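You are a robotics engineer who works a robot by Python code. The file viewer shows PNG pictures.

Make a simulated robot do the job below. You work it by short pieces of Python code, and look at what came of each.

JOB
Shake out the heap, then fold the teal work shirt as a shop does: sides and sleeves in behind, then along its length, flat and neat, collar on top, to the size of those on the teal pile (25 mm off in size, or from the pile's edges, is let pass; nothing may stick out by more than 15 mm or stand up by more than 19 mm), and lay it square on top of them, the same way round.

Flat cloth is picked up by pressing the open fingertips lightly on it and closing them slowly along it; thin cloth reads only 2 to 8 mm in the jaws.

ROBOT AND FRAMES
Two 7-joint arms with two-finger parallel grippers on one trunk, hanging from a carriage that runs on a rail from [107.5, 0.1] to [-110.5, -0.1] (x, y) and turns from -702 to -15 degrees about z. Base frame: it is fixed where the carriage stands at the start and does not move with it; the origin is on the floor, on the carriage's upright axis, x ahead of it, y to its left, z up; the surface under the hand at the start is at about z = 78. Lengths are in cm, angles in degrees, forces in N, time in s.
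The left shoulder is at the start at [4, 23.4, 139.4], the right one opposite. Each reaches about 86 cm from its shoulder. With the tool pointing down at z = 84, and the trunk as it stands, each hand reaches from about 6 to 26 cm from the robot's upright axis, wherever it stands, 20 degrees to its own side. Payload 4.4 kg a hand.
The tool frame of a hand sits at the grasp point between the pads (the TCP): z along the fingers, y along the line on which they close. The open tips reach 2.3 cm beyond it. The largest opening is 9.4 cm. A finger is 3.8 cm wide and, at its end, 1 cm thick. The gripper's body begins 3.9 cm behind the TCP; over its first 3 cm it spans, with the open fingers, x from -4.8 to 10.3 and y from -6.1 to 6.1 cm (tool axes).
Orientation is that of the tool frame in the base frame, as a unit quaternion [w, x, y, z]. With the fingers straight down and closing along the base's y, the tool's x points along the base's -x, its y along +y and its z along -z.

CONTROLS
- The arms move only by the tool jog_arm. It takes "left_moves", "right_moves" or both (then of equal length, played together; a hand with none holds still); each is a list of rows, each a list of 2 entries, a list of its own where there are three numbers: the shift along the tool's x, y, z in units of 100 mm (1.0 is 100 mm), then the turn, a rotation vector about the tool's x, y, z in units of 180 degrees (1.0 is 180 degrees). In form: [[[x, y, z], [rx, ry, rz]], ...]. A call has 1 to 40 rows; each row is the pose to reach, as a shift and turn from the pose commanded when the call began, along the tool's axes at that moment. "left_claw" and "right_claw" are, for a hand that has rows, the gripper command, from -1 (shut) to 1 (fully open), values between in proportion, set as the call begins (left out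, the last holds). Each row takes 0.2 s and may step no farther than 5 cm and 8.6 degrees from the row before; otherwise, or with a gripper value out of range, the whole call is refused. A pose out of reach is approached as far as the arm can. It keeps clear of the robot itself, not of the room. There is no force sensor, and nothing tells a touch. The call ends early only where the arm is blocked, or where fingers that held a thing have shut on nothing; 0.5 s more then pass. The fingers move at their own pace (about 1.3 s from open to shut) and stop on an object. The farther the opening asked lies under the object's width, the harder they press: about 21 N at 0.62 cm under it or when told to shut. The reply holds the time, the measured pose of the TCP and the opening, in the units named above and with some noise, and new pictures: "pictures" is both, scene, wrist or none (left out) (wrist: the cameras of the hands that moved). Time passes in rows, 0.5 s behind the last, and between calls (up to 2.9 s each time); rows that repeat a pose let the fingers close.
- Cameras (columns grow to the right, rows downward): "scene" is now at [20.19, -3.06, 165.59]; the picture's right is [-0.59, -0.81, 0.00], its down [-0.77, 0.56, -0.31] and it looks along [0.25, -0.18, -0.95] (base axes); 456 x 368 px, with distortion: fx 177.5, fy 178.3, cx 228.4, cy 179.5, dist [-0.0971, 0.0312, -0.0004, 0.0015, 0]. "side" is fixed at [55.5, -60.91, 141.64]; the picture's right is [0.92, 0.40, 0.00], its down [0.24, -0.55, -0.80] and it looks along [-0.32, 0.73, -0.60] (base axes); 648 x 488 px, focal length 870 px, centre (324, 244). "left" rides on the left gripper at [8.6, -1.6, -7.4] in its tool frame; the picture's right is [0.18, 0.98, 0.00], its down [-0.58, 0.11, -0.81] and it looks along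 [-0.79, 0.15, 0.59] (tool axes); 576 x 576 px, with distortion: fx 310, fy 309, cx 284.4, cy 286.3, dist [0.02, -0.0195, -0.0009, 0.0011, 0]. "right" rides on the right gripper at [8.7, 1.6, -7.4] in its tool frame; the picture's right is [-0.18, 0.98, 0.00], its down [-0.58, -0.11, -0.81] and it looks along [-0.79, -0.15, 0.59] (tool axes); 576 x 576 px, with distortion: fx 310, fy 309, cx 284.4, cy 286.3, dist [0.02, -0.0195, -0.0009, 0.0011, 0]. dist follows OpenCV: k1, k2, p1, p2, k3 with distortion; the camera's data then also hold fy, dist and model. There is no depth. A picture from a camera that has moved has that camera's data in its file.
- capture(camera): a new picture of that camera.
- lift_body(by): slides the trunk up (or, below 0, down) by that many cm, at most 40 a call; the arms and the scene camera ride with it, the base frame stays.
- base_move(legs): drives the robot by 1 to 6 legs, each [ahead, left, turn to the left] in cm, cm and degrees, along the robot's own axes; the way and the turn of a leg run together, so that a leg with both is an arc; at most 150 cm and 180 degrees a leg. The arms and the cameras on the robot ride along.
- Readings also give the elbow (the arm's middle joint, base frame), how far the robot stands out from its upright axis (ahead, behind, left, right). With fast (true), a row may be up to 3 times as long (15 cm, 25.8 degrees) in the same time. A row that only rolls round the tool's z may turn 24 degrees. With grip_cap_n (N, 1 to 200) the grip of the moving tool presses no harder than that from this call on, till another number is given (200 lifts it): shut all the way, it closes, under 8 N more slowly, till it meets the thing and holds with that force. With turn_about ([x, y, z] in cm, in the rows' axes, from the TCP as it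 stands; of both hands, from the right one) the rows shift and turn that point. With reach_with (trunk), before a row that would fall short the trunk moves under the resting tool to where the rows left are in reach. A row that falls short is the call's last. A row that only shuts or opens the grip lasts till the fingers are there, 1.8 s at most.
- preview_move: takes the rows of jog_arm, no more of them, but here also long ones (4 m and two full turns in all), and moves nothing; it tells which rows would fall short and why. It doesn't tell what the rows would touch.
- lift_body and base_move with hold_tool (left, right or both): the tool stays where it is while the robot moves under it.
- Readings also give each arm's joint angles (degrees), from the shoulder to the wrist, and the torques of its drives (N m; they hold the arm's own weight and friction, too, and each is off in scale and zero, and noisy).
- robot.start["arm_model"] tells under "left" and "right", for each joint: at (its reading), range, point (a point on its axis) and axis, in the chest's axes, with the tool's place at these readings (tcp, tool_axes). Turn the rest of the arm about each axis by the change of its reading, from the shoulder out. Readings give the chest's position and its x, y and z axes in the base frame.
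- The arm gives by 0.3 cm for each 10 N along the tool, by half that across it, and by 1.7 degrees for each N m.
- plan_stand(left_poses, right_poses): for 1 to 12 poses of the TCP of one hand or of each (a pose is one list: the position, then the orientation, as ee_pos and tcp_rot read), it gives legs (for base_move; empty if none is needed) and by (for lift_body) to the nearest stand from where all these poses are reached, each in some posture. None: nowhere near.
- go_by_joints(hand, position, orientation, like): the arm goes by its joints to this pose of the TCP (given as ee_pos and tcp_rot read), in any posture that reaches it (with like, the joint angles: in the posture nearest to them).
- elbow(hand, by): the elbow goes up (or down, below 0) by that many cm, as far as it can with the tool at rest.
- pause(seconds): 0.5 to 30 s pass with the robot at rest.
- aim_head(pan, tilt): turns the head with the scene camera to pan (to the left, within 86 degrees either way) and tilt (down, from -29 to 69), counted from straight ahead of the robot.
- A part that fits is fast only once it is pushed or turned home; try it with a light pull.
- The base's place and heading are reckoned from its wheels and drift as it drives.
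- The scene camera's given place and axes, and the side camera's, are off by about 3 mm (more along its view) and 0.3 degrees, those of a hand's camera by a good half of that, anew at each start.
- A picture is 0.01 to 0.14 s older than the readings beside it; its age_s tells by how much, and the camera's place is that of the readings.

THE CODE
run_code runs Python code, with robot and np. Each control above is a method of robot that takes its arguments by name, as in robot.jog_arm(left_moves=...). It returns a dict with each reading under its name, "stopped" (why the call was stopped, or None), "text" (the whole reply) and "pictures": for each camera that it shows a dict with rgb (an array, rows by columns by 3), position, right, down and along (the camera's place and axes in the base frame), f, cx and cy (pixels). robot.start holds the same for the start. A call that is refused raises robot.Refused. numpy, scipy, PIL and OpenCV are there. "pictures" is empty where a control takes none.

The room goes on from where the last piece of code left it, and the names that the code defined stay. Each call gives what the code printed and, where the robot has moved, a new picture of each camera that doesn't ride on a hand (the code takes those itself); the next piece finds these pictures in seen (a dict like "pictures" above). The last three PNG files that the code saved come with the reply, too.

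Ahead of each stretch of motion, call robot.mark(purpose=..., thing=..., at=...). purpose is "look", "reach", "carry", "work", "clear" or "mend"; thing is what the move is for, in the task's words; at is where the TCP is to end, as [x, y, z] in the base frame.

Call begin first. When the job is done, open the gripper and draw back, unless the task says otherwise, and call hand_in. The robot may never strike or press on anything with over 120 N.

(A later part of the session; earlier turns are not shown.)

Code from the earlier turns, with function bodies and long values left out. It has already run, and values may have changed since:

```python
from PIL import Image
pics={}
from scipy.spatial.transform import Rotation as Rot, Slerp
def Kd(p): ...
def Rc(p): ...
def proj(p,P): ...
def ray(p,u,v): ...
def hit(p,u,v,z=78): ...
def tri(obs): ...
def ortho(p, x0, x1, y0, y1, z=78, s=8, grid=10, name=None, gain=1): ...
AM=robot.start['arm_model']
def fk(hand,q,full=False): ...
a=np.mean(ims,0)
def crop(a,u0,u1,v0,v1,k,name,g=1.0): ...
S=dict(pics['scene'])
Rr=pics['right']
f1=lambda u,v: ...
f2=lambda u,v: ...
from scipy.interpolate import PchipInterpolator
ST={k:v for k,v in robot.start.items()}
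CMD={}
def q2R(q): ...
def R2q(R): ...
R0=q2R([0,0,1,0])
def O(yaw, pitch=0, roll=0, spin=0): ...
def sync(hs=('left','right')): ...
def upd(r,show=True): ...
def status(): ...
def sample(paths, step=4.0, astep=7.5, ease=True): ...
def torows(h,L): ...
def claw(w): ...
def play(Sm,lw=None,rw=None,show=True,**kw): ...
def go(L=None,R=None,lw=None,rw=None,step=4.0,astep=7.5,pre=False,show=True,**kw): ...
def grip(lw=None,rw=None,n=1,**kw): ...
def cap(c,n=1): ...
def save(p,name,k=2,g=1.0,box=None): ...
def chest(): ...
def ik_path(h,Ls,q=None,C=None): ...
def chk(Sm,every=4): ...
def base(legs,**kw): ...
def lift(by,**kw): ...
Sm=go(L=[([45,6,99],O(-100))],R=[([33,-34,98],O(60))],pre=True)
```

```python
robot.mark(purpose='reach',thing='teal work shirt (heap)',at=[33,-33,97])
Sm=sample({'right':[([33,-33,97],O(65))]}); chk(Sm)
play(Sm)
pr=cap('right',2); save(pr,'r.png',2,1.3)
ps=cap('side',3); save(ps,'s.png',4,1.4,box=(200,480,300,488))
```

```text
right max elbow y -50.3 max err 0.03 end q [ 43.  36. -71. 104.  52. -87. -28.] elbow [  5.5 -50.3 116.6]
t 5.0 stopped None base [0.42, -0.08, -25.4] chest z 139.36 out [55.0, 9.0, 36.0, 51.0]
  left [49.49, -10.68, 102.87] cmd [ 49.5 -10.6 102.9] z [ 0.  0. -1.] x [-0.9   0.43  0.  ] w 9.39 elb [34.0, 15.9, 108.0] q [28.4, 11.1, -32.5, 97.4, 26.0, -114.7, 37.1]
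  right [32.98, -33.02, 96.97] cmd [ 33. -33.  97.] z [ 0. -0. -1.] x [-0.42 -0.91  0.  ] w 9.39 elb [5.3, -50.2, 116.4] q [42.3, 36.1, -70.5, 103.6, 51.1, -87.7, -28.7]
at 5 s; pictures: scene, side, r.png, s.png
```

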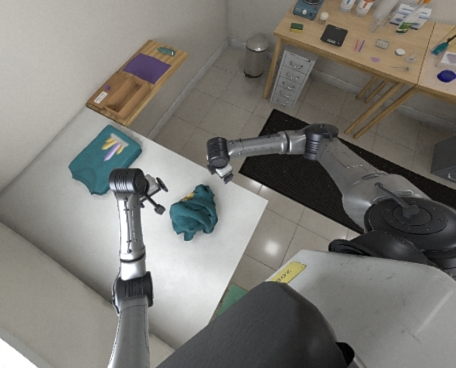

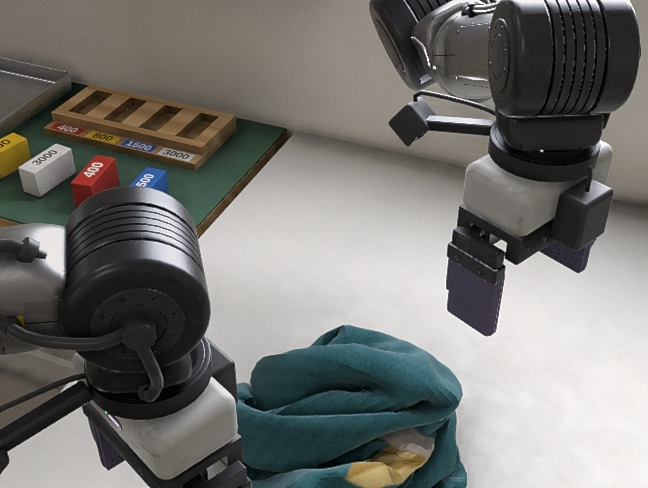

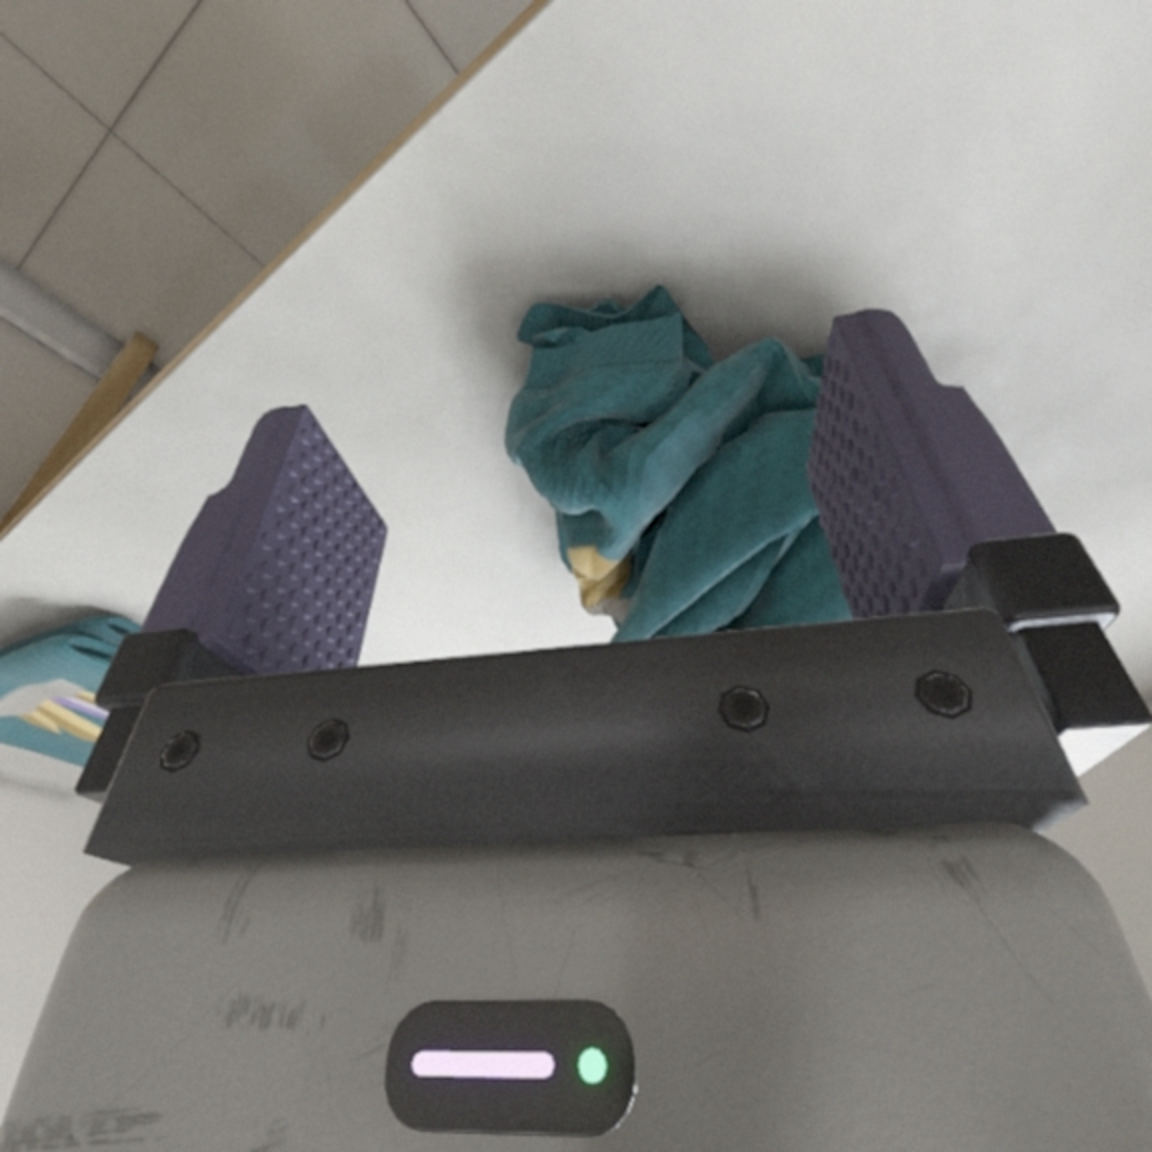

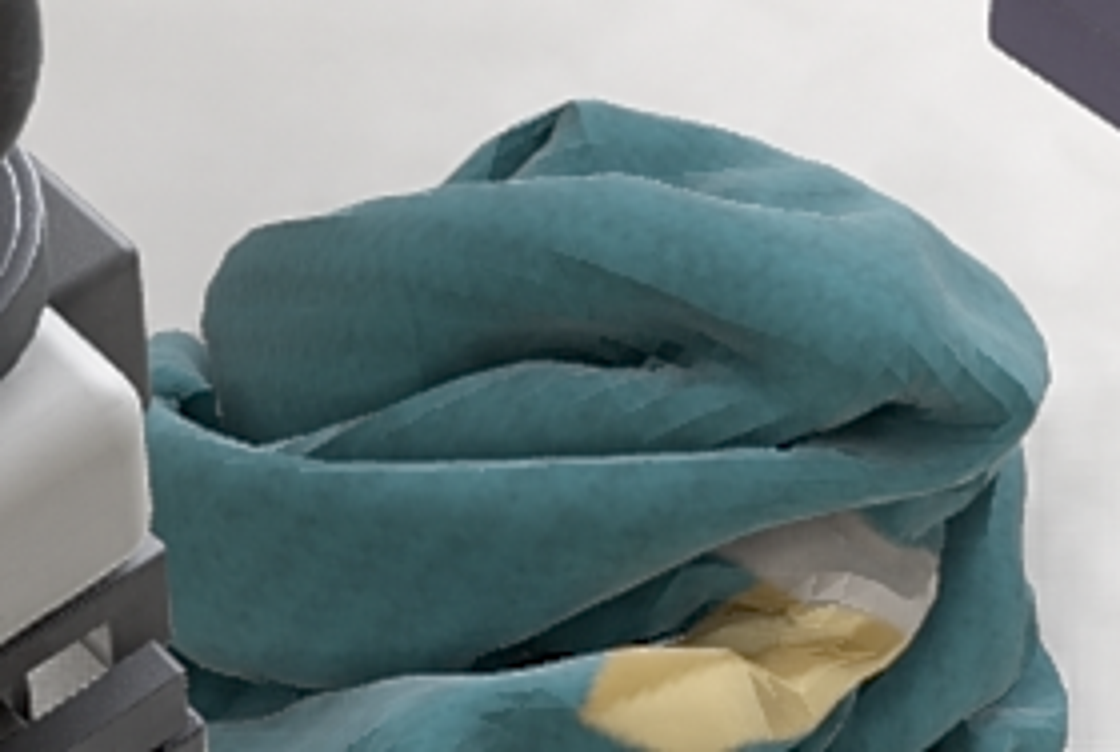

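```python
pr=cap('right',6); save(pr,'r.png',7,1.5,box=(240,420,130,320))
S2=cap('scene',8); save(S2,'s.png',14,1.5,box=(160,230,175,250))
for u,v in [(681,318),(530,345),(660,288),(530,308),(600,330)]: print(u,v,hit(pr,u/2,v/2,78.5).round(1),hit(pr,u/2,v/2,81).round(1))
```

```text
681 318 [ 33.1 -24.4  78.5] [ 32.6 -25.9  81. ]
530 345 [ 39.5 -27.3  78.5] [ 38.4 -28.5  81. ]
660 288 [ 33.2 -26.2  78.5] [ 32.7 -27.5  81. ]
530 308 [ 38.4 -28.7  78.5] [ 37.4 -29.8  81. ]
600 330 [ 36.4 -26.   78.5] [ 35.6 -27.4  81. ]
at 5 s; pictures: r.png, s.png
```

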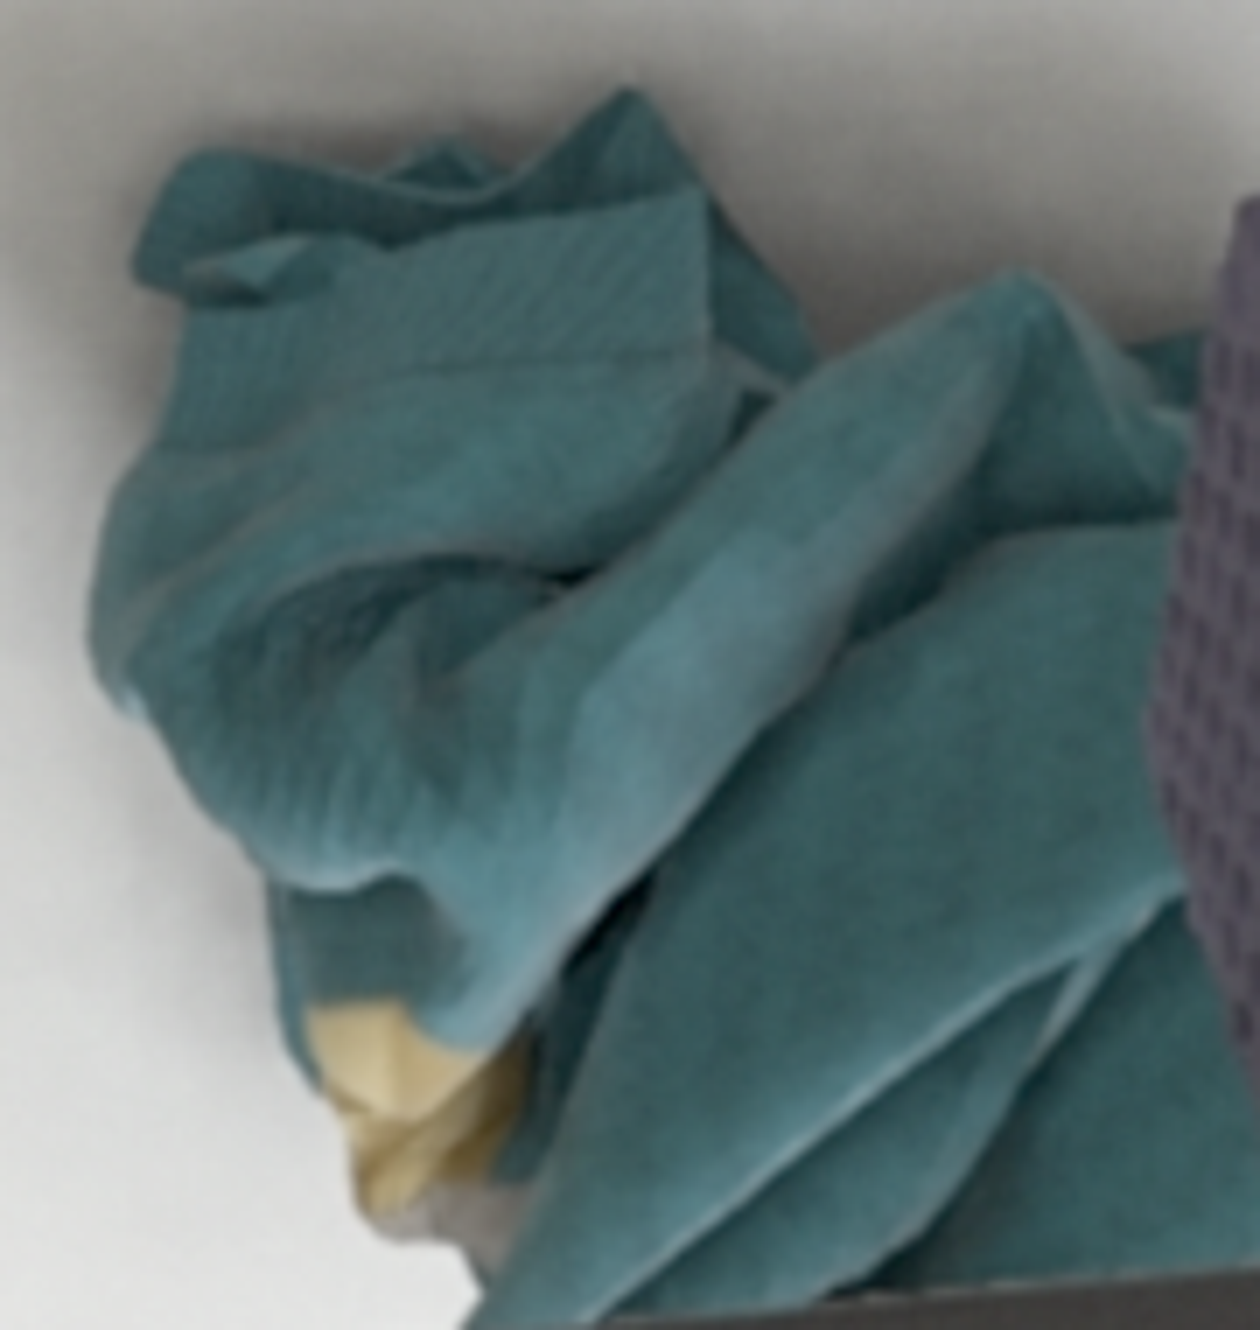

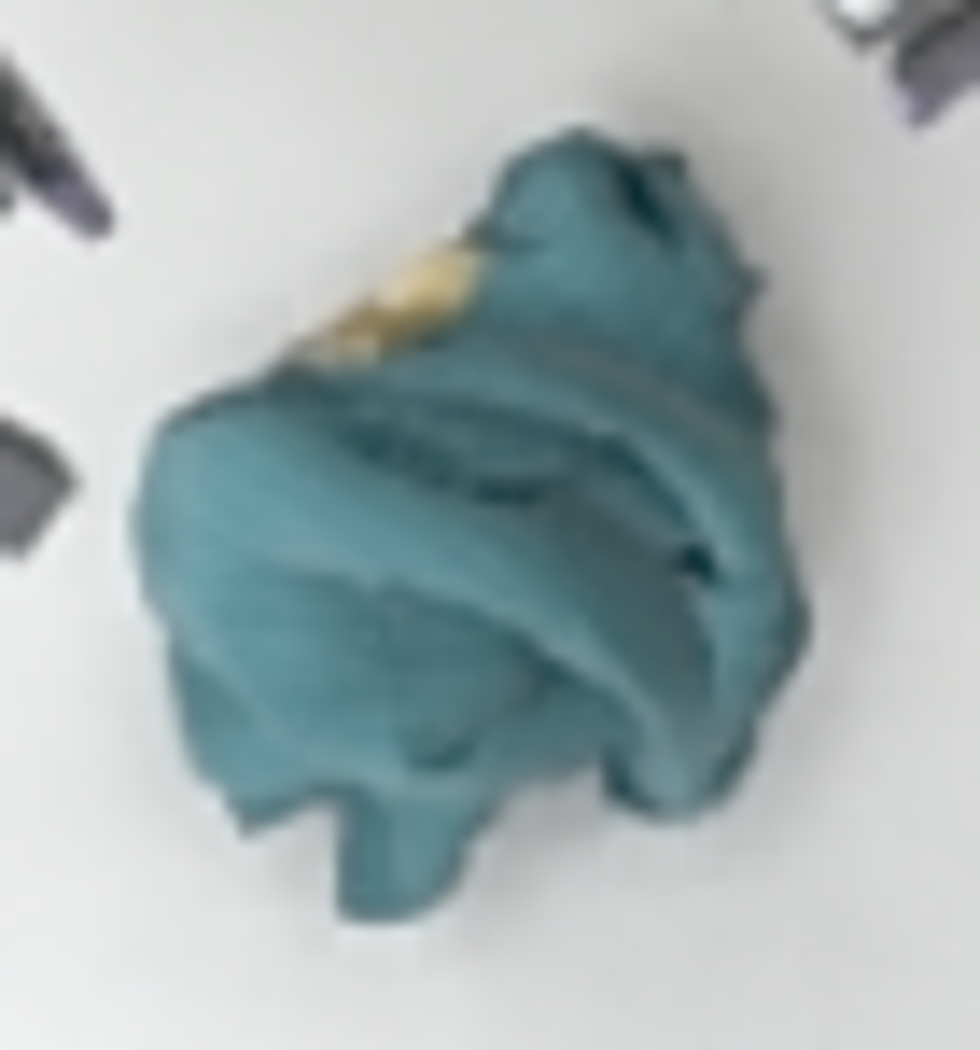

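```python
print(tri([(pics['scene'],508/3-1/3,960/3-1/3),(pics['side'],293,131)]))
for z in (77,78,79): print(z,hit(pr,400/2,138/2,z).round(2),hit(Rr,200,170,z).round(2))
robot.mark(purpose='reach',thing='collar of the teal work shirt',at=[35.3,-26.6,81])
Sm=sample({'right':[([35.3,-27.2,88],O(65)),([35.3,-26.6,81.0],None)],'left':[([55,-2,105],O(-35)),([56,0,106],O(-40))]},step=3.0); chk(Sm)
play(Sm)
p1=cap('right'); save(p1,'r.png',1.5,1.3)
```

```text
(array([ 7.64472156, 37.95870617, 79.06797766]), [0.2278693977551244, 0.2278693977551178])
77 [ 38.71 -36.37  77.  ] [ 66.07 -37.29  77.  ]
78 [ 38.32 -36.51  78.  ] [ 65.48 -36.87  78.  ]
79 [ 37.92 -36.64  79.  ] [ 64.89 -36.45  79.  ]
right max elbow y -40.9 max err 0.04 end q [ 35.  20. -77.  75.  41. -71. -33.] elbow [  8.9 -40.9 110.1]
left max elbow y 24.6 max err 0.04 end q [  30.   26.  -27.  101.   38. -115.   17.] elbow [ 37.7  24.6 110.9]
t 7.0 stopped None base [0.42, -0.08, -25.4] chest z 139.39 out [56.0, 9.0, 53.0, 41.0]
  left [55.97, -0.03, 105.98] cmd [ 56.   0. 106.] z [ 0. -0. -1.] x [-0.76  0.65 -0.  ] w 9.39 elb [42.1, 29.1, 116.8] q [39.7, 37.2, -45.9, 100.6, 53.3, -102.7, 28.8]
  right [35.29, -26.69, 80.98] cmd [ 35.3 -26.6  81. ] z [ 0. -0. -1.] x [-0.42 -0.91  0.  ] w 9.39 elb [8.8, -40.9, 110.1] q [35.1, 19.7, -76.6, 74.9, 41.2, -70.7, -32.6]
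at 7 s; pictures: scene, side, r.png
```

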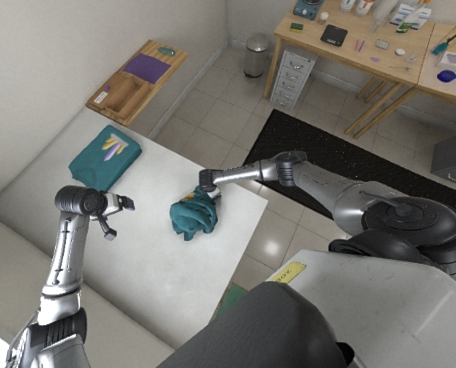

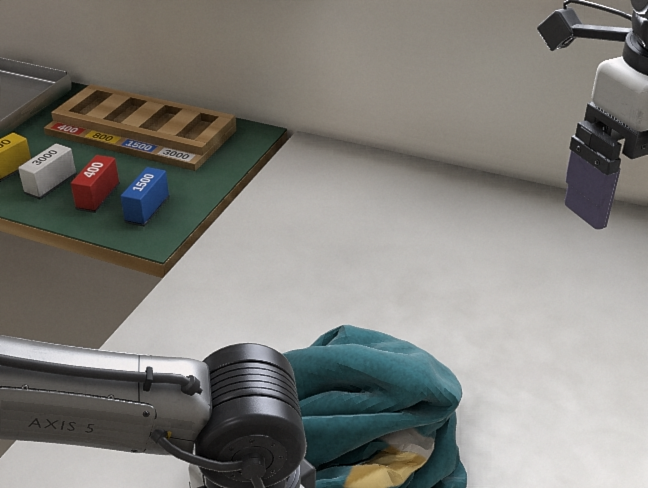

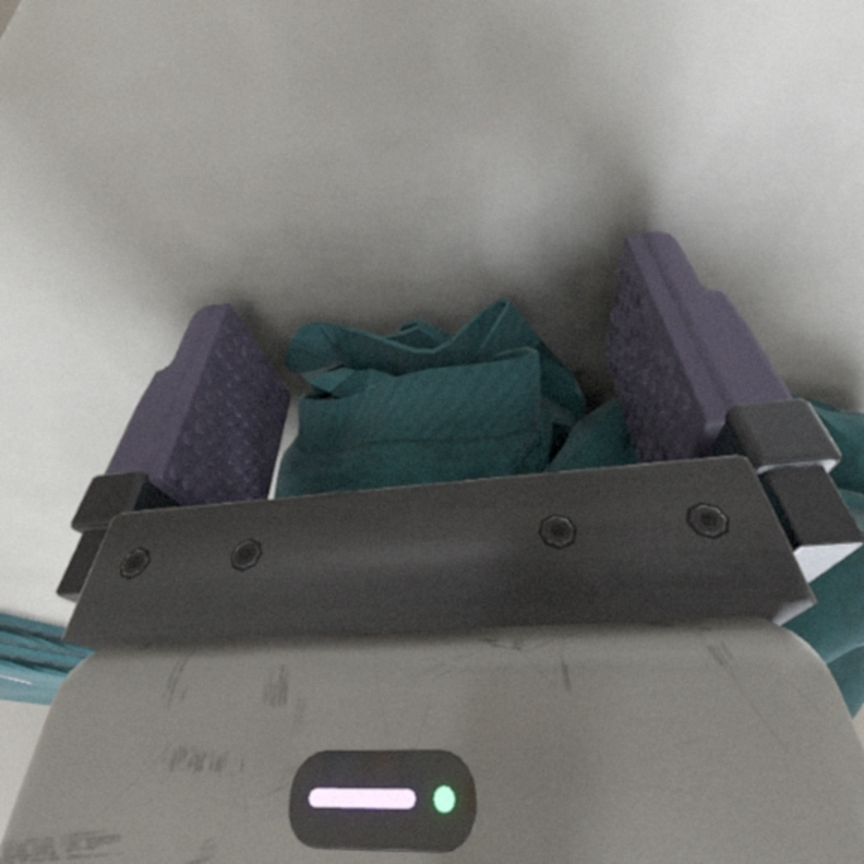

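```python
robot.mark(purpose='work',thing='teal work shirt: lift it by the collar',at=[42,-20,156])
grip(rw=0)
if ST['right_gripper_width']>0.15:
    go(R=[([36,-25,90],None),([38,-21,104],O(55,10))])
    p1=cap('right'); save(p1,'r.png',1.2,1.3)
    Sm=go(R=[([42,-21,120],O(35,35)),([44,-21,133],O(20,55))],pre=True); chk(Sm)
```

```text
t 12.1 stopped None base [0.42, -0.08, -25.4] chest z 139.39 out [56.0, 9.0, 53.0, 41.0]
  left [55.97, -0.05, 105.99] cmd [ 56.   0. 106.] z [ 0. -0. -1.] x [-0.76  0.64 -0.  ] w 9.39 elb [42.1, 29.1, 116.8] q [39.7, 37.2, -45.9, 100.6, 53.3, -102.8, 28.9]
  right [35.3, -26.66, 81.06] cmd [ 35.3 -26.6  81. ] z [ 0.  0. -1.] x [-0.43 -0.91 -0.  ] w 0.76 elb [8.8, -40.9, 110.1] q [35.1, 19.8, -76.5, 75.2, 41.1, -70.7, -32.5]
t 14.0 stopped None base [0.42, -0.08, -25.4] chest z 139.4 out [56.0, 9.0, 53.0, 42.0]
  left [55.96, -0.03, 105.98] cmd [ 56.   0. 106.] z [ 0.  0. -1.] x [-0.76  0.64  0.  ] w 9.39 elb [42.1, 29.1, 116.8] q [39.7, 37.2, -45.9, 100.6, 53.3, -102.8, 28.9]
  right [37.96, -21.0, 103.98] cmd [ 38. -21. 104.] z [ 0.1   0.14 -0.99] x [-0.57 -0.81 -0.17] w 0.68 elb [11.9, -44.2, 114.5] q [43.9, 22.1, -65.7, 106.6, 51.3, -93.6, -9.8]
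9 rows: every row is in reach
right max elbow y -43.7 max err 0.04 end q [ 53.  16. -41. 125.  42. -89.  26.] elbow [ 17.4 -43.7 119.1]
at 15 s; pictures: scene, side, r.png
```

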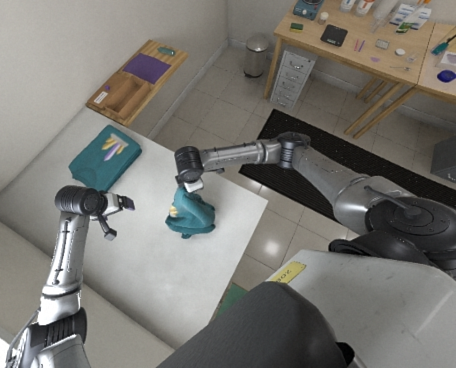

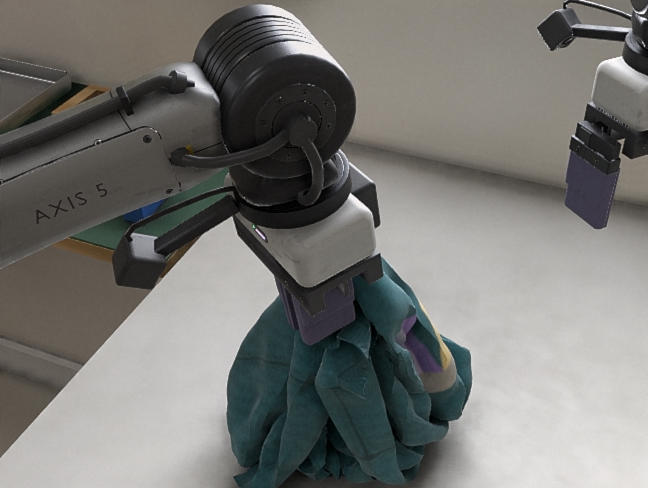

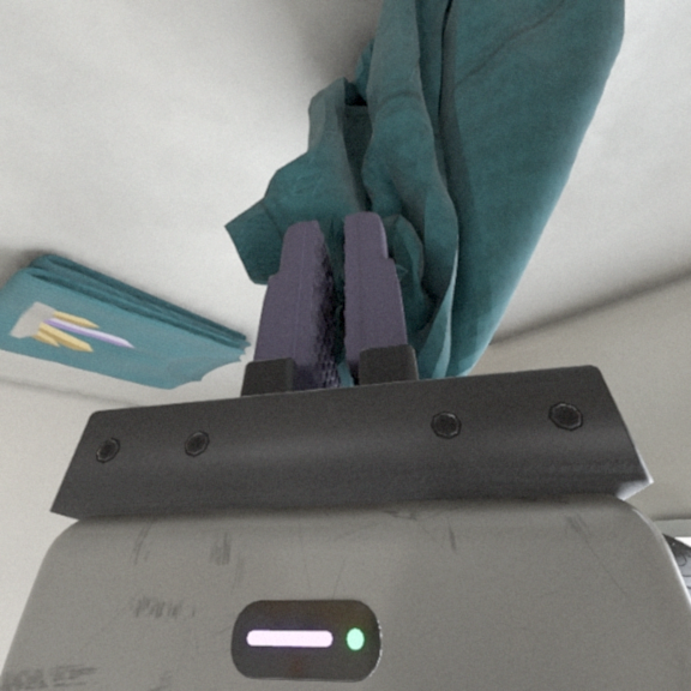

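```python
go(R=[([42,-20,120],O(35,35)),([45,-19,135],O(20,50))],show=False)
lift(22)
p1=cap('right'); save(p1,'r.png',1.2,1.3)
p2=cap('scene',3); save(p2,'s.png',3,1.3)
```

```text
t 20.8 stopped None base [0.42, -0.08, -25.4] chest z 161.37 out [56.0, 9.0, 53.0, 37.0]
  left [55.96, -0.01, 127.9] cmd [ 56.   -0.  127.9] z [ 0.  0. -1.] x [-0.76  0.65  0.  ] w 9.39 elb [42.1, 29.1, 138.8] q [39.8, 37.3, -46.1, 100.6, 53.5, -102.6, 28.9]
  right [44.99, -18.94, 156.89] cmd [ 45.  -18.9 156.9] z [ 0.72  0.26 -0.65] x [-0.61 -0.22 -0.76] w 0.68 elb [20.7, -42.1, 143.9] q [58.3, 12.1, -42.6, 120.8, 44.3, -95.9, 28.2]
at 21 s; pictures: scene, side, r.png, s.png
```

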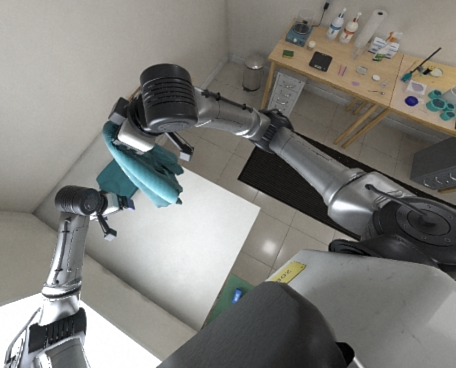

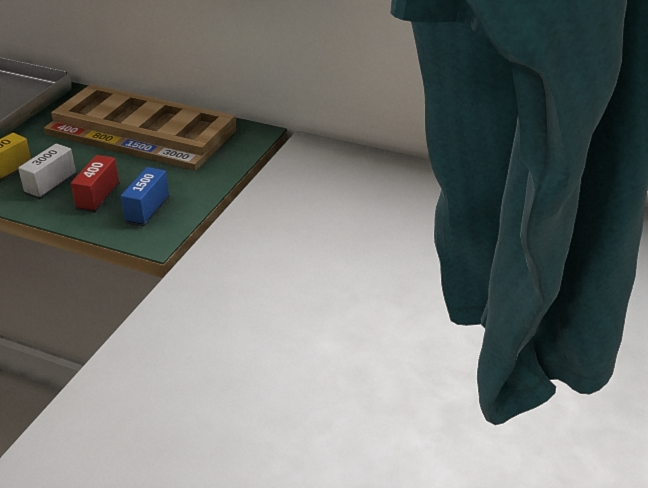

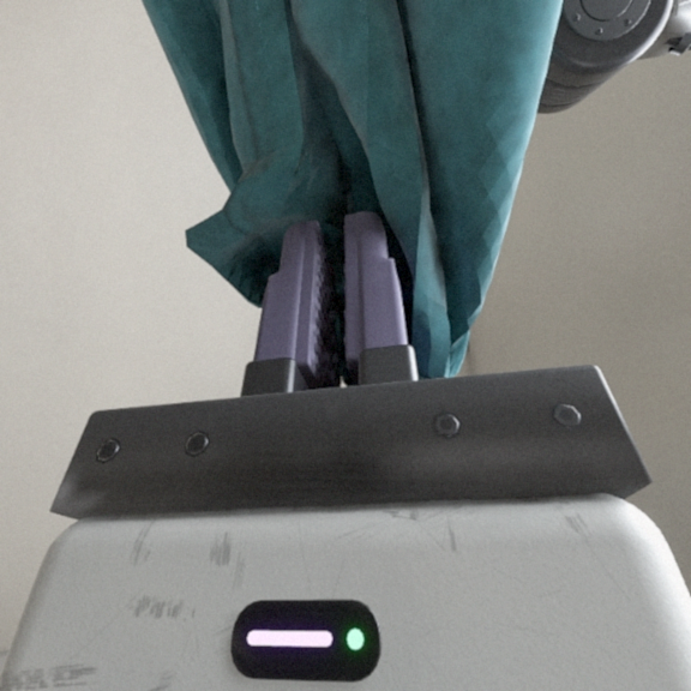

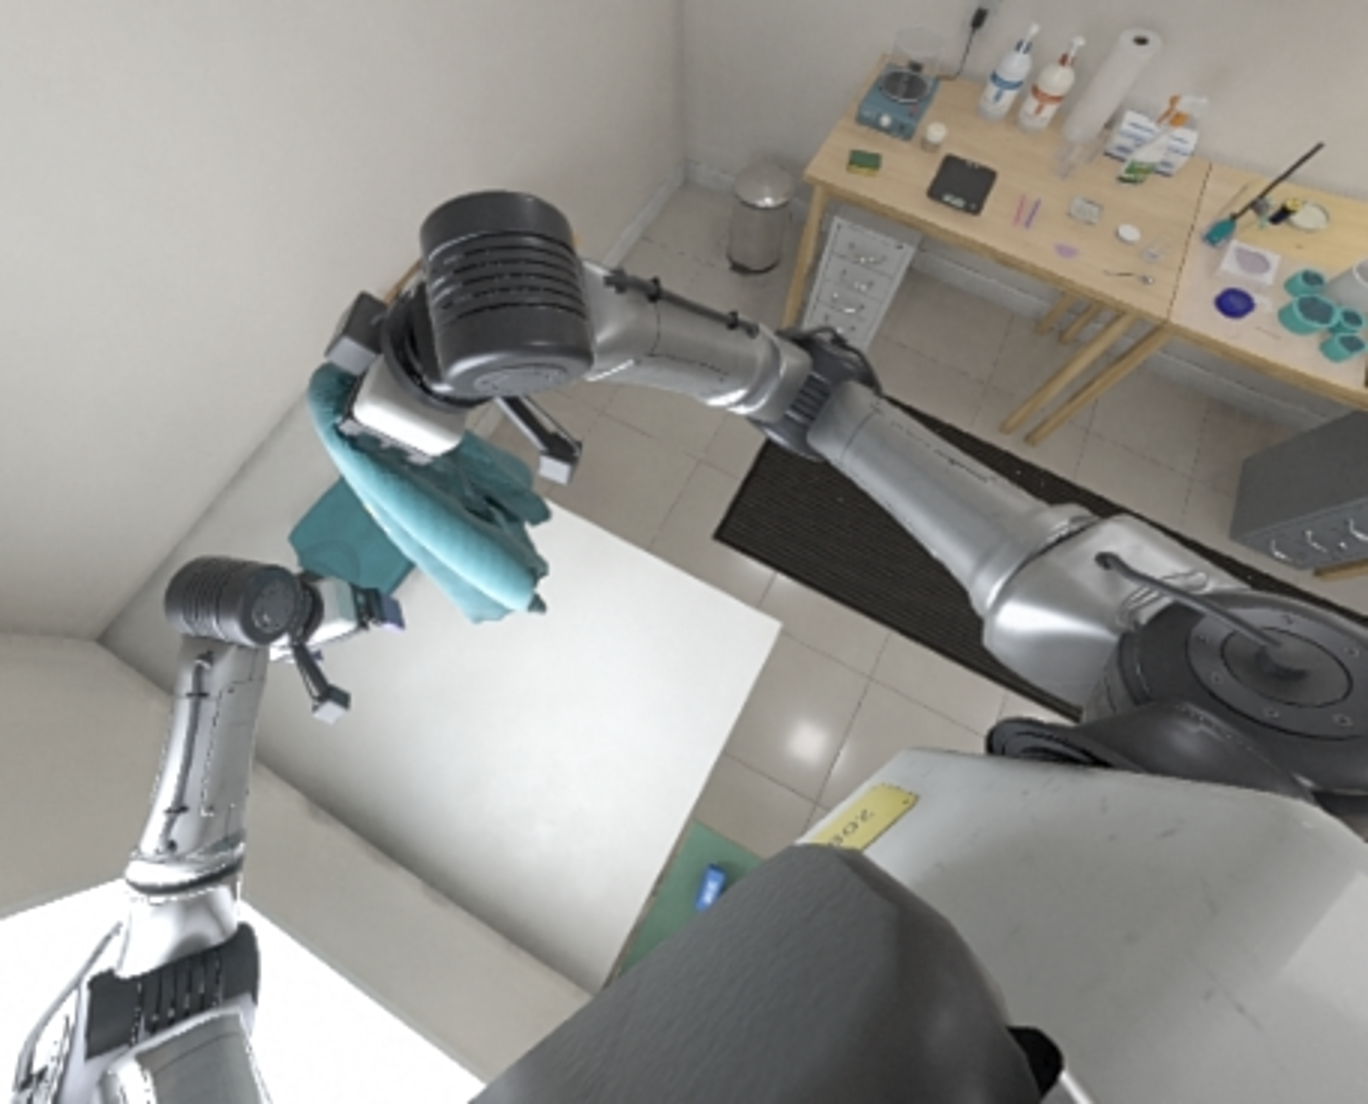

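```python
save(cap('left'),'l.png',1.2,1.3)
for P,Rq in [([45,3,137],O(-85,50)),([40,2,137],O(-70,50)),([35,0,137],O(-55,50)),([52,3,137],O(-95,50))]:
    Sm=go(L=[(P,Rq)],pre=True); chk(Sm)
```

```text
10 rows: every row is in reach
left max elbow y 46.3 max err 0.04 end q [ 13.  63. -28. 134.  70. -49. -11.] elbow [ 33.7  46.3 144.3]
9 rows: left hand would fall short: row 8, 9 (row 8: joint 4 at its end (1 is at the shoulder); short by 0.4 cm and 1.0 degrees; the last pose is in reach with the trunk moved by -30.0 cm; with reach_with the robot looks for a place from which the rows are in reach)
left max elbow y 45.8 max err 1.02 end q [ 10.  61. -34. 144.  41. -53.  20.] elbow [ 32.7  45.8 142.5]
8 rows: left hand would fall short: row 6, 7, 8 (row 6: joint 4 at its end (1 is at the shoulder); short by 1.4 cm and 3.0 degrees; the last pose is in reach with the trunk moved by -40.0 cm; with reach_with the robot looks for a place from which the rows are in reach)
left max elbow y 41.4 max err 5.73 end q [ 29.  57. -65. 144.  14. -59.  53.] elbow [ 37.5  41.4 142.3]
11 rows: every row is in reach
left max elbow y 42.7 max err 0.04 end q [ 21.  57. -26. 117.  89. -60. -37.] elbow [ 36.   42.7 142.1]
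at 21 s; pictures: scene, side, l.png
```

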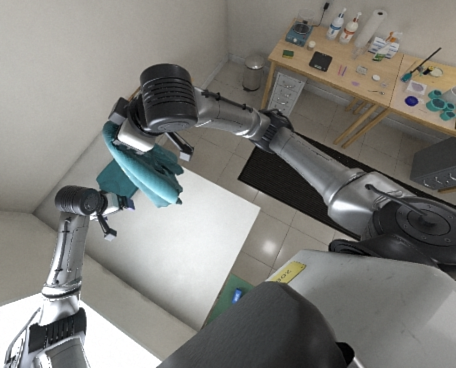

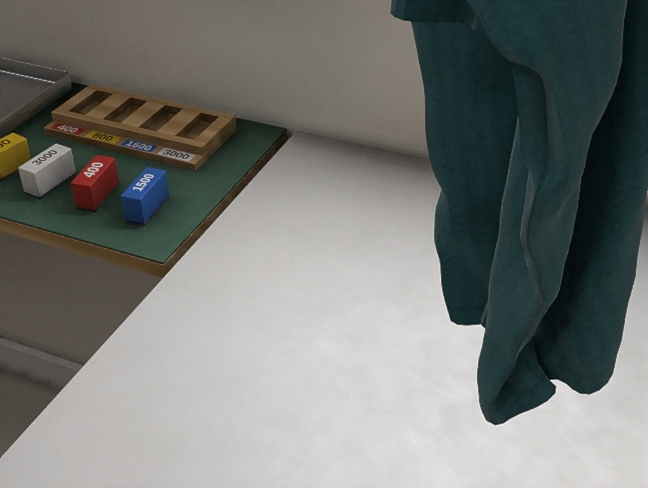

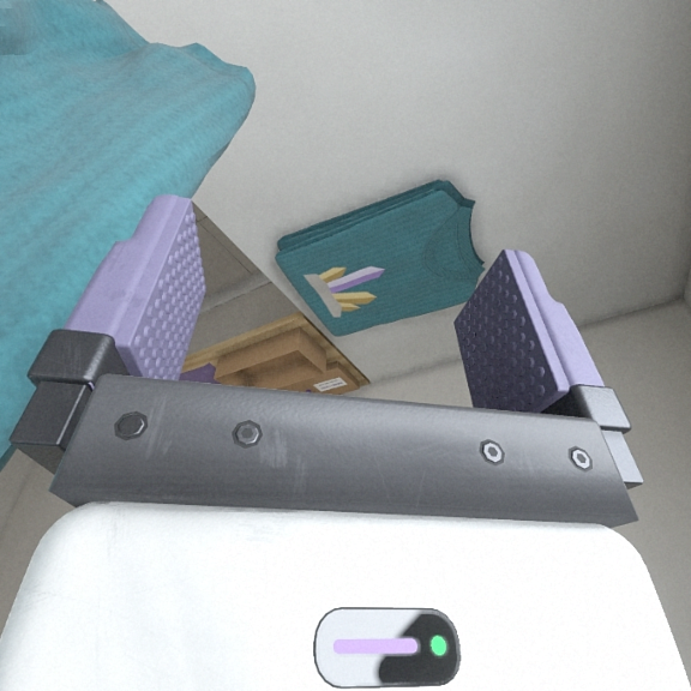

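```python
PILE_L=cap('left',6)
ortho(PILE_L,75,125,-40,12,z=81.2,s=20,grid=5,name='o3.png',gain=1.0)
p2=cap('scene',8); save(p2,'s.png',9,1.3,box=(90,210,90,220))
ps=cap('side',4); save(ps,'s2.png',2.4,1.8,box=(360,648,0,450))
for z in (115,122,130):
    print(z,[hit(p2,u/3,v/3,z).round(1) for u,v in [(550,515),(540,605),(545,570),(480,620)]])
for y in (-14,-19,-24):
    print(y,[(lambda w:(ps['position']+w*(y-ps['position'][1])/w[1]).round(1))(ray(ps,u,v)) for u,v in [(392,15),(470,22),(545,75),(495,424),(590,393),(460,324)]])
```

```text
115 [array([ 47.5, -26.1, 115. ]), array([ 41.5, -14.3, 115. ]), array([ 43.6, -18.8, 115. ]), array([ 47.8,  -8.4, 115. ])]
122 [array([ 44.6, -24.7, 122. ]), array([ 39.1, -14. , 122. ]), array([ 41.1, -18.1, 122. ]), array([ 44.8,  -8.7, 122. ])]
130 [array([ 41.2, -23.1, 130. ]), array([ 36.4, -13.7, 130. ]), array([ 38.1, -17.3, 130. ]), array([ 41.4,  -9. , 130. ])]
-14 [array([ 39.6, -14. , 121.4]), array([ 44.3, -14. , 121.7]), array([ 49. , -14. , 119.3]), array([ 49.7, -14. ,  89.9]), array([ 55.8, -14. ,  95.9]), array([ 46., -14.,  99.])]
-19 [array([ 41.3, -19. , 123.5]), array([ 45.5, -19. , 123.8]), array([ 49.7, -19. , 121.7]), array([ 50.3, -19. ,  95.4]), array([ 55.8, -19. , 100.8]), array([ 47. , -19. , 103.5])]
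-24 [array([ 43. , -24. , 125.7]), array([ 46.7, -24. , 126. ]), array([ 50.4, -24. , 124.1]), array([ 50.9, -24. , 100.9]), array([ 55.7, -24. , 105.7]), array([ 48. , -24. , 108.1])]
at 21 s; pictures: o3.png, s.png, s2.png
```

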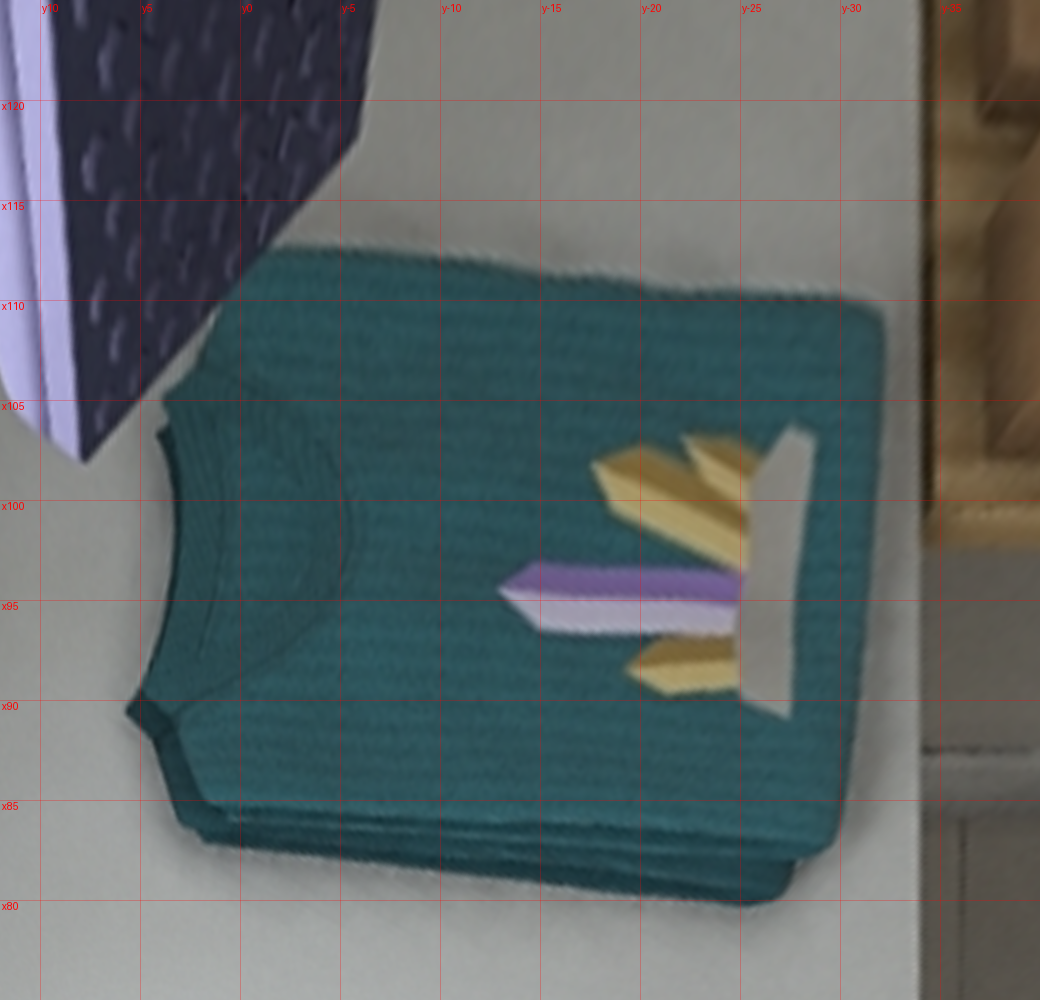

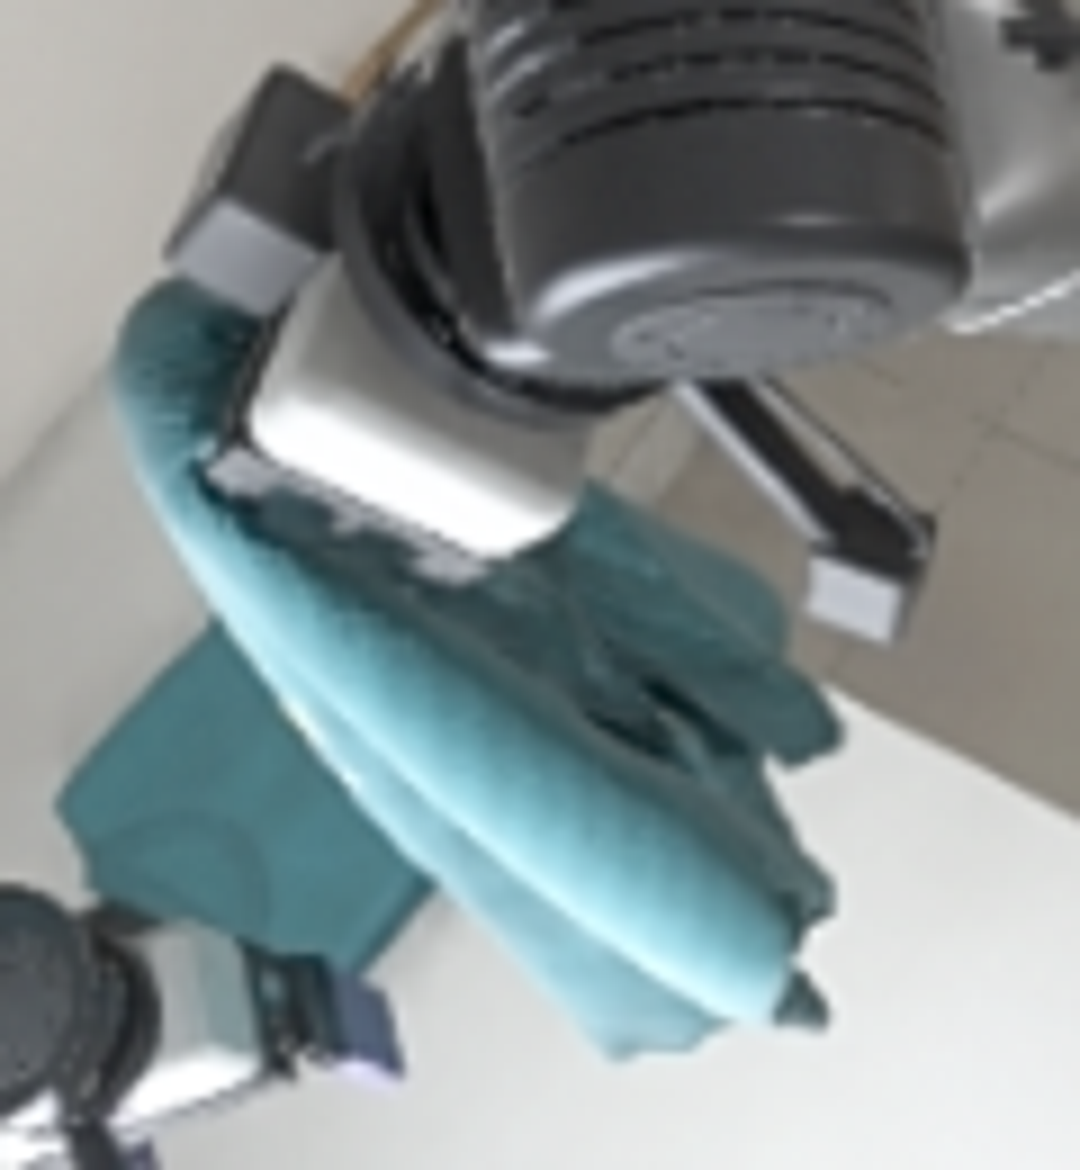

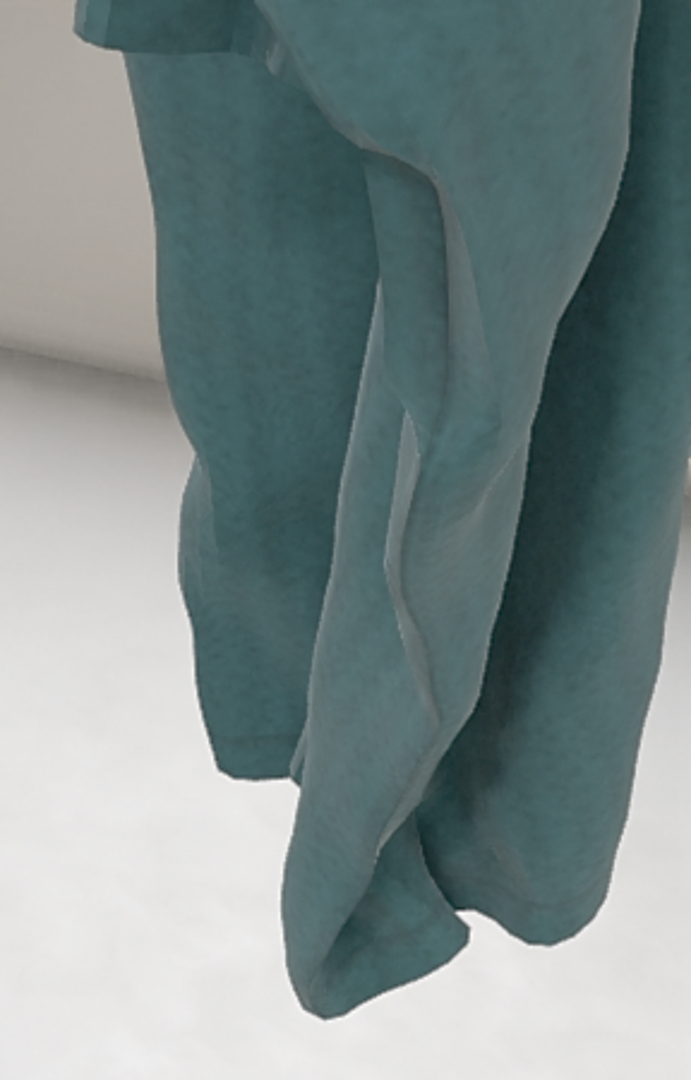

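```python
for P,Rq in [([52,14,126],O(-10,30)),([55,12,124],O(0,30)),([55,12,124],O(-20,20)),([55,12,124],O(10,35))]:
    Sm=sample({'left':[(P,Rq)]}); chk(Sm)
Sm=go(R=[([38,-11,150],O(5,45))],pre=True); chk(Sm)
```

```text
left max elbow y 45.7 max err 0.00 end q [  8.  60. -33. 126.  25. -77.  66.] elbow [ 32.   45.7 141.7]
left max elbow y 41.7 max err 0.05 end q [ 13.  52. -36. 119.  21. -83.  70.] elbow [ 33.2  41.7 138.2]
left max elbow y 42.7 max err 0.00 end q [ 16.  56. -36. 116.  39. -78.  48.] elbow [ 34.4  42.7 140.3]
left max elbow y 40.5 max err 0.03 end q [ 14.  49. -37. 119.  13. -88.  80.] elbow [ 33.   40.5 136.9]
5 rows: every row is in reach
right max elbow y -35.9 max err 0.00 end q [  52.    4.  -59.  131.   24. -113.   51.] elbow [ 21.4 -35.9 139.8]
at 21 s; pictures: scene, side
```

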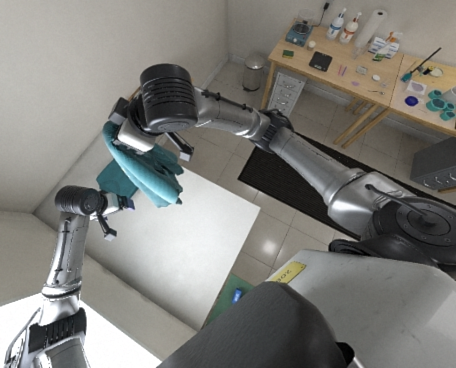

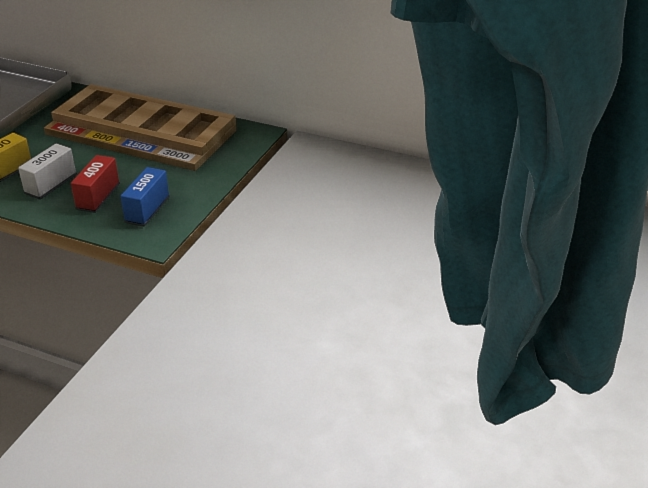

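```python
from scipy.optimize import least_squares
def swiv(h,pts):
    s,e,w=pts[1],pts[3],pts[5]; n=(w-s)/np.linalg.norm(w-s)
    d=np.array([0,0,-1.])-0.3*np.array([1,0,0]); d-=n*(d@n); d/=np.linalg.norm(d); o=np.cross(n,d)
    v=e-s; a_=np.degrees(np.arctan2(v@o,v@d)); return a_ if h=='left' else -a_
def ik(h,p,R,sw,C=None,q0=None):
    c,A=C or chest(); pt=A.T@(np.array(p,float)-c);Rt=A.T@R.as_matrix(); rg=np.array(AM[h]['range'])
    def f(q):
        p0,Rm,pts=fk(h,q,True)
        return np.r_[p0-pt,20*Rot.from_matrix(Rm@Rt.T).as_rotvec(),0.02*(swiv(h,pts)-sw)]
    q0=np.clip(ST[h+'_joint angles'] if q0 is None else q0,rg[:,0]+.1,rg[:,1]-.1)
    s=least_squares(f,q0,bounds=(rg[:,0],rg[:,1]))
    pts=fk(h,s.x,True)[2]
    return s.x,pts[3]@A.T+c,np.linalg.norm(s.fun[:6]),swiv(h,pts)
def Cat(x,head,z): return (np.array([x,0,z],float),Rot.from_euler('z',head,degrees=True).as_matrix())
def jpath(h,q1):
    c,A=chest(); q0=np.array(ST[h+'_joint angles'])
    for t in np.linspace(0,1,6):
        p,R,pts=fk(h,q0+(q1-q0)*t,True); print('  tcp',(A@p+c).round(1),'elbow',(A@pts[3]+c).round(1))
for h in('left','right'): print(h,swiv(h,fk(h,ST[h+'_joint angles'],True)[2]))
for sw in (0,10,-10):
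    o=ik('left',[56,12,126],O(-5,35),sw); print(sw,[np.round(x,1) for x in o])
o=ik('left',[56,12,126],O(-5,35),0); jpath('left',o[0]); qL=o[0]
```

```text
left 56.559223204890415
right 49.202068380435755
0 [array([  1.7,   3.9,  11.5, 120.6,  -2.1, -88.5,   9.1]), array([ 18.8,  20.6, 124.2]), np.float64(0.0), np.float64(-0.0)]
10 [array([  0.5,  11.9,   5.9, 120.6,   1.7, -88.5,  18.3]), array([ 20.2,  25.3, 124.8]), np.float64(0.0), np.float64(10.0)]
-10 [array([  3.8,  -4. ,  17.4, 120.6,  -5.8, -87.9,   0. ]), array([ 17.9,  15.7, 124.2]), np.float64(0.0), np.float64(-10.0)]
  tcp [ 5.590e+01 -1.000e-01  1.279e+02] elbow [ 42.1  29.1 138.8]
  tcp [ 55.9  -3.3 128.9] elbow [ 39.1  26.8 134.7]
  tcp [ 56.6  -3.8 129.8] elbow [ 35.1  24.9 131. ]
  tcp [ 57.5  -1.4 129.8] elbow [ 30.3  23.2 127.9]
  tcp [ 57.7   4.  128.5] elbow [ 24.8  21.8 125.6]
  tcp [ 56.  12. 126.] elbow [ 18.8  20.6 124.2]
at 21 s; pictures: none, as the robot has not moved
```

```python
np.set_printoptions(suppress=True)
def byj(h,p,R,q):
    r=robot.go_by_joints(hand=h,position=[float(x) for x in p],orientation=R2q(R),like=[float(x) for x in q]); upd(r,False); sync([h]); status(); return r
robot.mark(purpose='clear',thing='left hand, to make room for the shirt',at=[56,12,126])
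byj('left',[56,12,126],O(-5,35),qL)
robot.mark(purpose='work',thing='teal work shirt: lay it out, sleeves on top',at=[68,-9,83])
go(R=[([37,-12,148],O(3,48))],show=False)
lift(-27)
```

```text
t 23.7 stopped None base [0.42, -0.08, -25.4] chest z 161.37 out [52.0, 9.0, 41.0, 37.0]
  left [55.95, 12.04, 125.95] cmd [ 56.  12. 126.] z [ 0.57 -0.05 -0.82] x [-0.81  0.07 -0.57] w 9.39 elb [18.7, 20.7, 124.2] q [1.6, 4.0, 11.5, 120.6, -2.0, -88.3, 9.2]
  right [45.0, -18.94, 156.95] cmd [ 45.  -18.9 156.9] z [ 0.72  0.26 -0.65] x [-0.61 -0.22 -0.76] w 0.68 elb [20.8, -42.1, 143.9] q [58.4, 12.0, -42.6, 120.8, 44.3, -95.9, 28.3]
t 29.1 stopped None base [0.42, -0.08, -25.4] chest z 134.39 out [50.0, 9.0, 41.0, 34.0]
  left [55.97, 12.03, 99.07] cmd [56.  12.  99.1] z [ 0.57 -0.05 -0.82] x [-0.81  0.07 -0.57] w 9.39 elb [18.8, 20.6, 97.2] q [1.7, 4.0, 11.5, 120.7, -2.1, -88.5, 9.0]
  right [37.01, -12.02, 121.11] cmd [ 37.  -12.  121.1] z [ 0.75  0.04 -0.66] x [-0.66 -0.03 -0.75] w 0.68 elb [19.2, -36.8, 110.6] q [48.4, 6.7, -60.6, 134.7, 17.2, -111.0, 51.1]
at 29 s; pictures: scene, side
```

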